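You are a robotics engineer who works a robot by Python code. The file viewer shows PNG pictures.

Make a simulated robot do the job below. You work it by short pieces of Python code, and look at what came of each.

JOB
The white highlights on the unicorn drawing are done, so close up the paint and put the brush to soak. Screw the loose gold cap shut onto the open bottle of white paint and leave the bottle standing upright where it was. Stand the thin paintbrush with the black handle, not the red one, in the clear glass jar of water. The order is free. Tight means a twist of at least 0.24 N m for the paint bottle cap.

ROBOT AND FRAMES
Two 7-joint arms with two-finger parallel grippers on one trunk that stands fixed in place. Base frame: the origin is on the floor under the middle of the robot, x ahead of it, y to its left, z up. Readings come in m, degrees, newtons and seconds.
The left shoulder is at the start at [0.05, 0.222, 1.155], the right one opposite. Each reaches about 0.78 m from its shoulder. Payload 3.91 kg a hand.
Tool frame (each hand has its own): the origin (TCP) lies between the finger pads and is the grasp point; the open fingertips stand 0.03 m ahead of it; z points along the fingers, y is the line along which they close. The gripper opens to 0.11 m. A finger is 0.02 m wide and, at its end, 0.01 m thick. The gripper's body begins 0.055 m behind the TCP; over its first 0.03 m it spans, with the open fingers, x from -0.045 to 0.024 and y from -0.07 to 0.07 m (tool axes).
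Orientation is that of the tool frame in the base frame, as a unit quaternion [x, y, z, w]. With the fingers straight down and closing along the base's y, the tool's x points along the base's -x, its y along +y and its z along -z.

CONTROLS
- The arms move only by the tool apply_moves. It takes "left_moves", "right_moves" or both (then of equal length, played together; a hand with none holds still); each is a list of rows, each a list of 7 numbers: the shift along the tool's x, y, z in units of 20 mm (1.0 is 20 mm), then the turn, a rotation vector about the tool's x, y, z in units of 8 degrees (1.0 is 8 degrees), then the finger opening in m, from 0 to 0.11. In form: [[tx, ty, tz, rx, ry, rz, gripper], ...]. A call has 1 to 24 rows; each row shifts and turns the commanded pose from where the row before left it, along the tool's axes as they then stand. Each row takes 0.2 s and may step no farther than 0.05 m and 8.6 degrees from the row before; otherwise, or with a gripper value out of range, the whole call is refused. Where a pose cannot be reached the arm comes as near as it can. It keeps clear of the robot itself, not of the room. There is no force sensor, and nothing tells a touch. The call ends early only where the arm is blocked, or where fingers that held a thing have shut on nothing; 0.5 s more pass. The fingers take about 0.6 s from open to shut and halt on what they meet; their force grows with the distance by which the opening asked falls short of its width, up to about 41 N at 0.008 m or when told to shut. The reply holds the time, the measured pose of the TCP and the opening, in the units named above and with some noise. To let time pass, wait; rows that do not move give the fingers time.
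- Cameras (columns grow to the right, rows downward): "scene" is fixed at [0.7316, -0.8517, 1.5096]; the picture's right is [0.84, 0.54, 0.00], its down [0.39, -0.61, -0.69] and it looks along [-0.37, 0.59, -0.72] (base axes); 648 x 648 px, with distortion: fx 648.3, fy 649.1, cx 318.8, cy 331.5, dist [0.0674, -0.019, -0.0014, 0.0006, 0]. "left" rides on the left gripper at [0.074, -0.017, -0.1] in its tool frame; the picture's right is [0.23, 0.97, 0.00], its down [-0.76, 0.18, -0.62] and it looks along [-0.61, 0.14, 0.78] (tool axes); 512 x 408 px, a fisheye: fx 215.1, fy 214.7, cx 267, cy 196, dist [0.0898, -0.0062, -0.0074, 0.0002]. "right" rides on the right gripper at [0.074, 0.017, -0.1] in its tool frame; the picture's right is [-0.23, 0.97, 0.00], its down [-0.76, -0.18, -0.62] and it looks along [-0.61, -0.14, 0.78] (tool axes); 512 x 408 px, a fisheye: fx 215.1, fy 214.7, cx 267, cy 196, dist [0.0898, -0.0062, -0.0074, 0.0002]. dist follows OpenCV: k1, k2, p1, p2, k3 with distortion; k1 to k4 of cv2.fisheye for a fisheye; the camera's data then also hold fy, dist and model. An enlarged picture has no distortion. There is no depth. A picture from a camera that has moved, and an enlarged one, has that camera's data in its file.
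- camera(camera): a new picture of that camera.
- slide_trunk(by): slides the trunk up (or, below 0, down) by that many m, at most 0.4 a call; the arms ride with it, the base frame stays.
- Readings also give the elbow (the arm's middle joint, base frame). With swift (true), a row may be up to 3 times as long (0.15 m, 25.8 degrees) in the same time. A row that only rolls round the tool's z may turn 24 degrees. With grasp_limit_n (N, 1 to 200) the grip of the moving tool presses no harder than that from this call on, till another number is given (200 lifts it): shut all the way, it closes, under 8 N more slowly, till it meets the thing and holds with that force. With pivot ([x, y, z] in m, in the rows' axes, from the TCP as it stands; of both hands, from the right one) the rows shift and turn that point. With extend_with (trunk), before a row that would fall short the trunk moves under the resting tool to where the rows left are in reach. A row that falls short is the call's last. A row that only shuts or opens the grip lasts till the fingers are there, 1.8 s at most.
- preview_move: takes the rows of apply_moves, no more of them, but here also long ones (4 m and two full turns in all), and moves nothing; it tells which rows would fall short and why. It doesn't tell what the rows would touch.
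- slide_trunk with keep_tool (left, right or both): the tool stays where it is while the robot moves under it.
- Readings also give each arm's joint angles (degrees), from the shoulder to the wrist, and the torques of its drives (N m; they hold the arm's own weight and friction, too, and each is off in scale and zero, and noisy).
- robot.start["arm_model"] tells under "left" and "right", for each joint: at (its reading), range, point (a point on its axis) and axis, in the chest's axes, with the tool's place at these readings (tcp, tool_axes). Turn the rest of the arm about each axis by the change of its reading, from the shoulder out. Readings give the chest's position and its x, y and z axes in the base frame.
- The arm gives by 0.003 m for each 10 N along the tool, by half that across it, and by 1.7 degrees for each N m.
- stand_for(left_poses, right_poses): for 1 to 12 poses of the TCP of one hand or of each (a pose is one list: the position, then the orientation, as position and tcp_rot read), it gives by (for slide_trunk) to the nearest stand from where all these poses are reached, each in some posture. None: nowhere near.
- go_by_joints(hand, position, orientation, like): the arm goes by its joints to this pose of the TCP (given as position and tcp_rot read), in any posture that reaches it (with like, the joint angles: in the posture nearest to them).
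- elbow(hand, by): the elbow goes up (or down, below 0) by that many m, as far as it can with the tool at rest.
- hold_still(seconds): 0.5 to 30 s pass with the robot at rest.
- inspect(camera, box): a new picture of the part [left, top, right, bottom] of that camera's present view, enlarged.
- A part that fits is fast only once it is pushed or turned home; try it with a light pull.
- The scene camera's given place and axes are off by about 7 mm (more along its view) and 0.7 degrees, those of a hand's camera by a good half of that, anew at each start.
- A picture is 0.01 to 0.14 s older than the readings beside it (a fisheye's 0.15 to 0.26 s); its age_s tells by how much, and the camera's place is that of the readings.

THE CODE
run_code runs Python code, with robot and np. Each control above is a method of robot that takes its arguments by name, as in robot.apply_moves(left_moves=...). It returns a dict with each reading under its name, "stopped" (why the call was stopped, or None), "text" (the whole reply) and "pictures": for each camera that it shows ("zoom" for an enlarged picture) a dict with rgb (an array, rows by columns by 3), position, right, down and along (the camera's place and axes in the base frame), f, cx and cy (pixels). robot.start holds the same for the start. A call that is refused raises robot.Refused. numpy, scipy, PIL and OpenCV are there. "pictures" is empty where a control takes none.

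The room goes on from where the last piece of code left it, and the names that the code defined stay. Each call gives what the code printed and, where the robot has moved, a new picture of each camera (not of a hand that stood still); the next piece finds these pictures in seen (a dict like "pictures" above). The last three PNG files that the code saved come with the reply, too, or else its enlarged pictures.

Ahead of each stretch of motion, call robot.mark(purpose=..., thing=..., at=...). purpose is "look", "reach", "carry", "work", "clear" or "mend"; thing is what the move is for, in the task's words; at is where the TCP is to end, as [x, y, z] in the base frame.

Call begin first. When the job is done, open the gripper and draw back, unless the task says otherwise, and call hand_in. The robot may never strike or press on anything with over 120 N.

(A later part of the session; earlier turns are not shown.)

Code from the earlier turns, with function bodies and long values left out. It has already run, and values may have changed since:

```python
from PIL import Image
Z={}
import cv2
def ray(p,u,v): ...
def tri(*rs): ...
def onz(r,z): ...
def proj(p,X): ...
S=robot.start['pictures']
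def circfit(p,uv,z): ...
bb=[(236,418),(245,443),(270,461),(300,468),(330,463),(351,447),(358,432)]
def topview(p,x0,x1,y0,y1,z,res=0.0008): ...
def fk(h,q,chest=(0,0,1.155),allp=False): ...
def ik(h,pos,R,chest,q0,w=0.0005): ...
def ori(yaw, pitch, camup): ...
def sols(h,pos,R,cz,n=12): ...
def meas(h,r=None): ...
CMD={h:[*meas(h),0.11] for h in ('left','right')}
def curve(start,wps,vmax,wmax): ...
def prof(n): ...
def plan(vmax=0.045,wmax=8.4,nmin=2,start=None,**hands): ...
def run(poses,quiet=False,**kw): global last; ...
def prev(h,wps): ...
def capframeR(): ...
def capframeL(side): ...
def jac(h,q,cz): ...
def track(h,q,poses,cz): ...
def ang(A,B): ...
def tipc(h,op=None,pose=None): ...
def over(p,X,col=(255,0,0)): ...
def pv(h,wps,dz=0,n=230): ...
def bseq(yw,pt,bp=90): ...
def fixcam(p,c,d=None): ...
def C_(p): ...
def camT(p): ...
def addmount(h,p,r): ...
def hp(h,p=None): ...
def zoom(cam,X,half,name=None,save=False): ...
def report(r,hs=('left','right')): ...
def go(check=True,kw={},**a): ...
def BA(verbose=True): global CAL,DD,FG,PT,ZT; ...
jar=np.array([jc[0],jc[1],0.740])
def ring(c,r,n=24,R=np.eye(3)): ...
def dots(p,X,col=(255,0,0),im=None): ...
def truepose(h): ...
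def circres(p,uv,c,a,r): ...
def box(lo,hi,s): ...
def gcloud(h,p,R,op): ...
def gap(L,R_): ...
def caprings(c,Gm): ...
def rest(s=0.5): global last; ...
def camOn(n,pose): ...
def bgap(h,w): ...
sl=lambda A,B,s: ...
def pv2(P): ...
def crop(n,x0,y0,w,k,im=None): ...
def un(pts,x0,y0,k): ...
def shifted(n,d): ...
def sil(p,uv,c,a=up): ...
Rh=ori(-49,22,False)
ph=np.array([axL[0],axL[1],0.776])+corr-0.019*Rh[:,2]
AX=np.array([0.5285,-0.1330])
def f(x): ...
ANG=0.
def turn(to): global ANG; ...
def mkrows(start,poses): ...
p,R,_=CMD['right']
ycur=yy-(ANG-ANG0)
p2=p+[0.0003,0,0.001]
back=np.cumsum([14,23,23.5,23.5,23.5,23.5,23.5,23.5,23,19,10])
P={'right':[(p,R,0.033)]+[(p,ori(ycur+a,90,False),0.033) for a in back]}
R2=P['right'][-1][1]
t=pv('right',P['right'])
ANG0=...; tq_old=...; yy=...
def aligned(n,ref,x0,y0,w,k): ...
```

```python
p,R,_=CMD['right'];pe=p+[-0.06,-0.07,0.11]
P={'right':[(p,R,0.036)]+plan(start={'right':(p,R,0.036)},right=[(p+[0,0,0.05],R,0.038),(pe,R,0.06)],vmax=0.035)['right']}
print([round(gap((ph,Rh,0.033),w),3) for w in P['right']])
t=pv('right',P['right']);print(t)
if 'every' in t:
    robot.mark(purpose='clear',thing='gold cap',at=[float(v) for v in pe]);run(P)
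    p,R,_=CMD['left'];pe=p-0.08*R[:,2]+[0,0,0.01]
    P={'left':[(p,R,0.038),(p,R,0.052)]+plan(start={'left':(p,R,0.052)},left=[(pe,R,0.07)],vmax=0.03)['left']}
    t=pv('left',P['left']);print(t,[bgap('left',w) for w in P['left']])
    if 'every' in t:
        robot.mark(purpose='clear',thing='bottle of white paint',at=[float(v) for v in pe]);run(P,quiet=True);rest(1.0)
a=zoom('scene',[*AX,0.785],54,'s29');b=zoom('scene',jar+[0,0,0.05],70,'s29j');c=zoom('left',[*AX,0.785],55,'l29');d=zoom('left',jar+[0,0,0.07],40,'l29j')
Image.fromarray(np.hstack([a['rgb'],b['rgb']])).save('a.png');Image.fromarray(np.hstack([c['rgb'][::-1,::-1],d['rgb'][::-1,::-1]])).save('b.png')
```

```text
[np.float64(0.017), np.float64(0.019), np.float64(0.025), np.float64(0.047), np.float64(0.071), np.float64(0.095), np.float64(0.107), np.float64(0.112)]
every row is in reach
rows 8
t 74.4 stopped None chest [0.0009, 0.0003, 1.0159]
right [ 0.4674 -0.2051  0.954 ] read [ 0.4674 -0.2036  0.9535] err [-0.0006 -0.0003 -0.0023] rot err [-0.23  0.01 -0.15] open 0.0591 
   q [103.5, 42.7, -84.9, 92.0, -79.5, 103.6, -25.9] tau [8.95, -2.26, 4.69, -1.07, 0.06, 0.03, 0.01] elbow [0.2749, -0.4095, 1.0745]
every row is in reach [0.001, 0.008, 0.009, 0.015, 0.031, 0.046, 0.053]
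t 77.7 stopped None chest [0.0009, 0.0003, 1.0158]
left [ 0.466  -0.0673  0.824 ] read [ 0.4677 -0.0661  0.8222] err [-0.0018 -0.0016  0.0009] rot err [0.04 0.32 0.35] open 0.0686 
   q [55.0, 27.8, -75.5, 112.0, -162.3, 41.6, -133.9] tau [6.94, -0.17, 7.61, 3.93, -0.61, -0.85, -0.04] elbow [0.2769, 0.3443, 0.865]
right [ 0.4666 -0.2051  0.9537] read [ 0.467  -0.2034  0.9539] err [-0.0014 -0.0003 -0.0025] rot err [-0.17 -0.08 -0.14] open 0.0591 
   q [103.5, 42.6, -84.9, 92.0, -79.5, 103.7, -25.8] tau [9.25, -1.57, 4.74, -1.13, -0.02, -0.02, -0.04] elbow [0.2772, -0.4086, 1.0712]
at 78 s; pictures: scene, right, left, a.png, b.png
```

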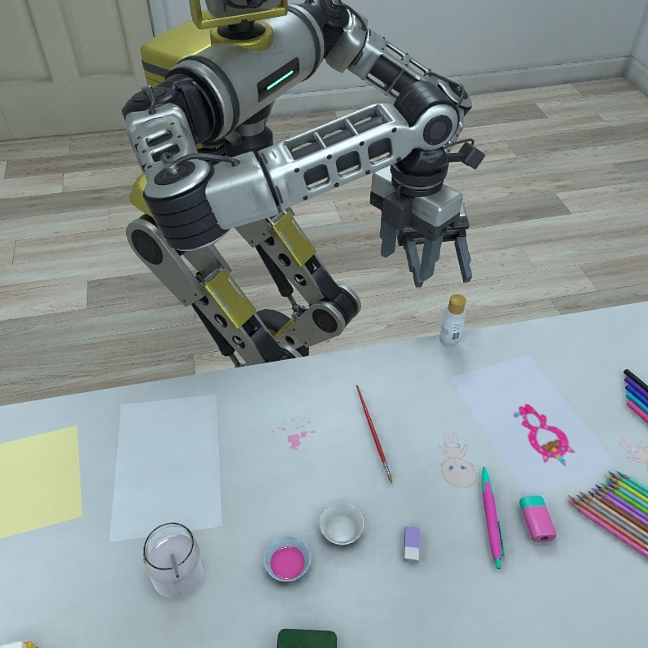

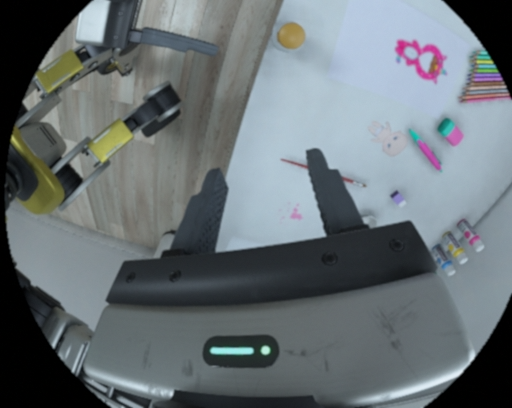

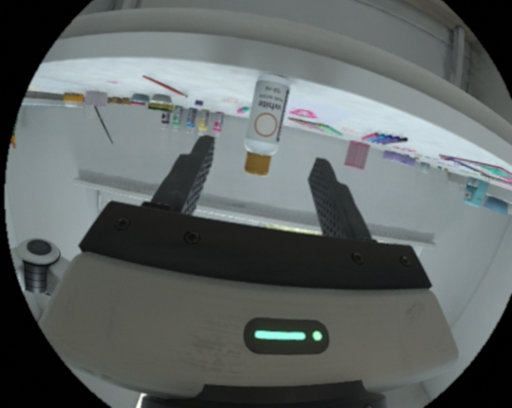

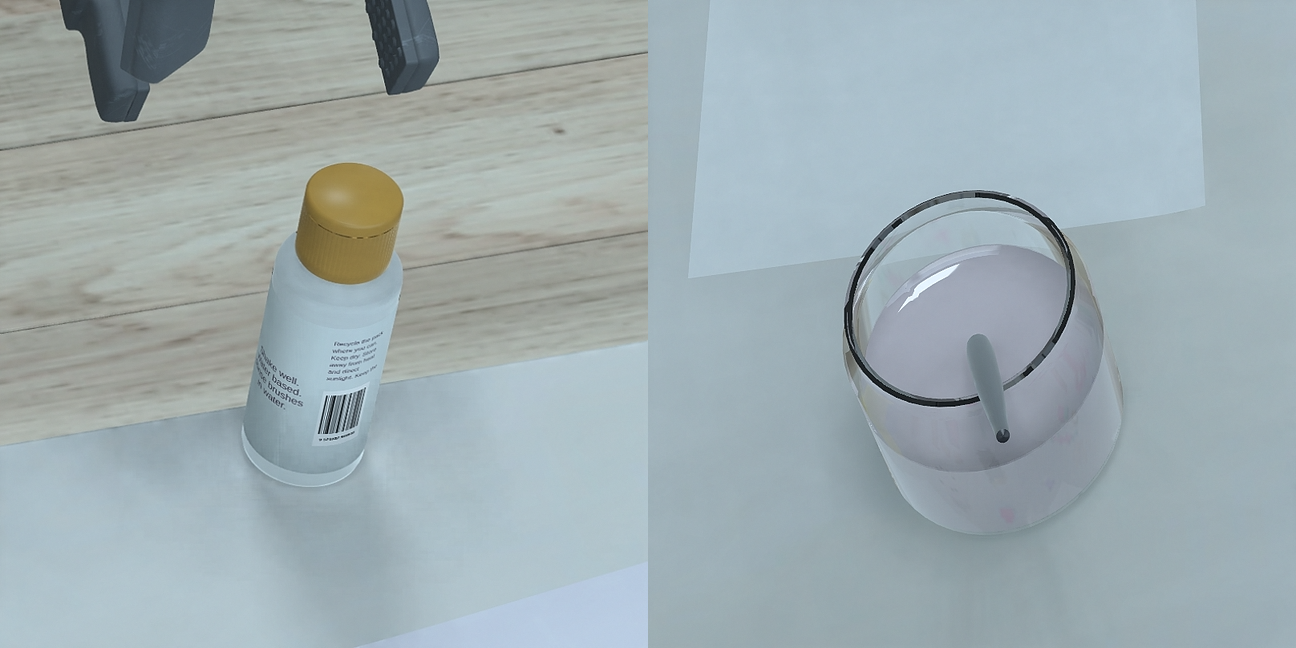

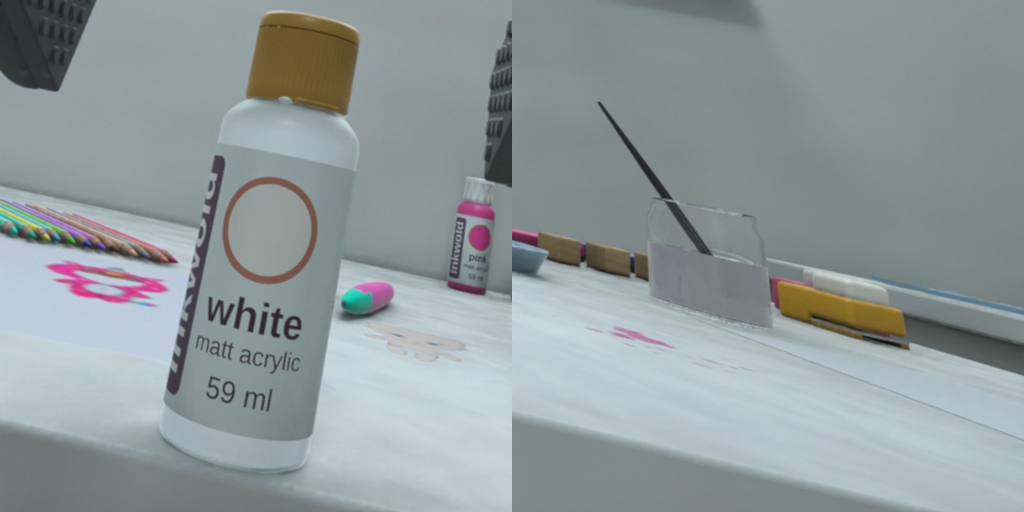

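```python
now=robot.camera(camera='scene')['pictures']['scene']['rgb']
print('bottle base now',circfit(C_('s29'),[(242,436),(251,461),(276,479),(306,487),(336,482),(357,466),(364,451)],0.74)[0],'start',circfit(C_('bottle'),bb,0.74)[0])
e=tri(ray(C_('s29j'),1003-648,436),ray(C_('l29j'),511-(599-512),511-101))[0];w=tri(ray(C_('s29j'),978-648,343),ray(C_('l29j'),511-(706-512),511-253))[0]
print('brush end',e,'at water',w,'lean',np.degrees(np.arccos((e-w)[2]/np.linalg.norm(e-w))),'tip',e-(e-w)/np.linalg.norm(e-w)*0.174)
Image.fromarray(np.clip(3*np.abs(now.astype(int)-S['scene']['rgb'].astype(int)),0,255).astype(np.uint8)).save('a.png')
```

```text
bottle base now [ 0.5288 -0.1332  0.0163] start [ 0.5286 -0.133   0.0164]
brush end [ 0.4757 -0.702   0.8864] at water [ 0.4114 -0.6614  0.781 ] lean 35.832251568332886 tip [ 0.3896 -0.6476  0.7453]
at 78 s; pictures: a.png
```

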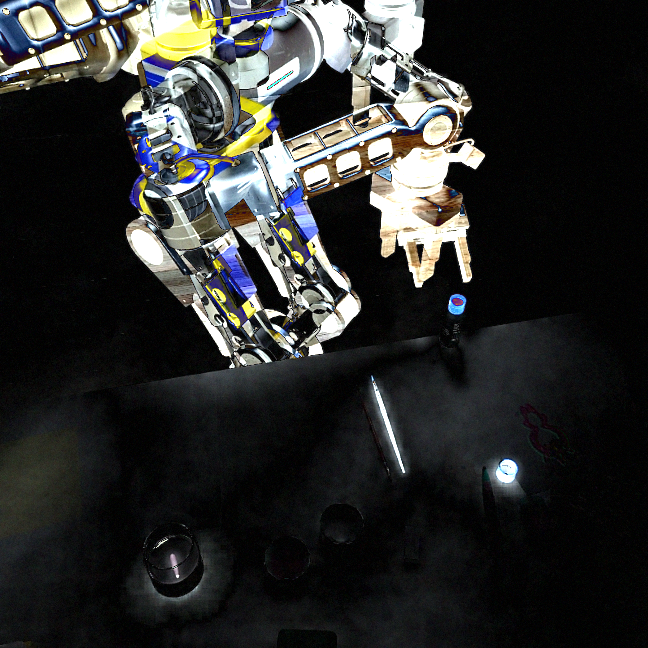

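Request:
hand_in()

```text
Handed in.
```

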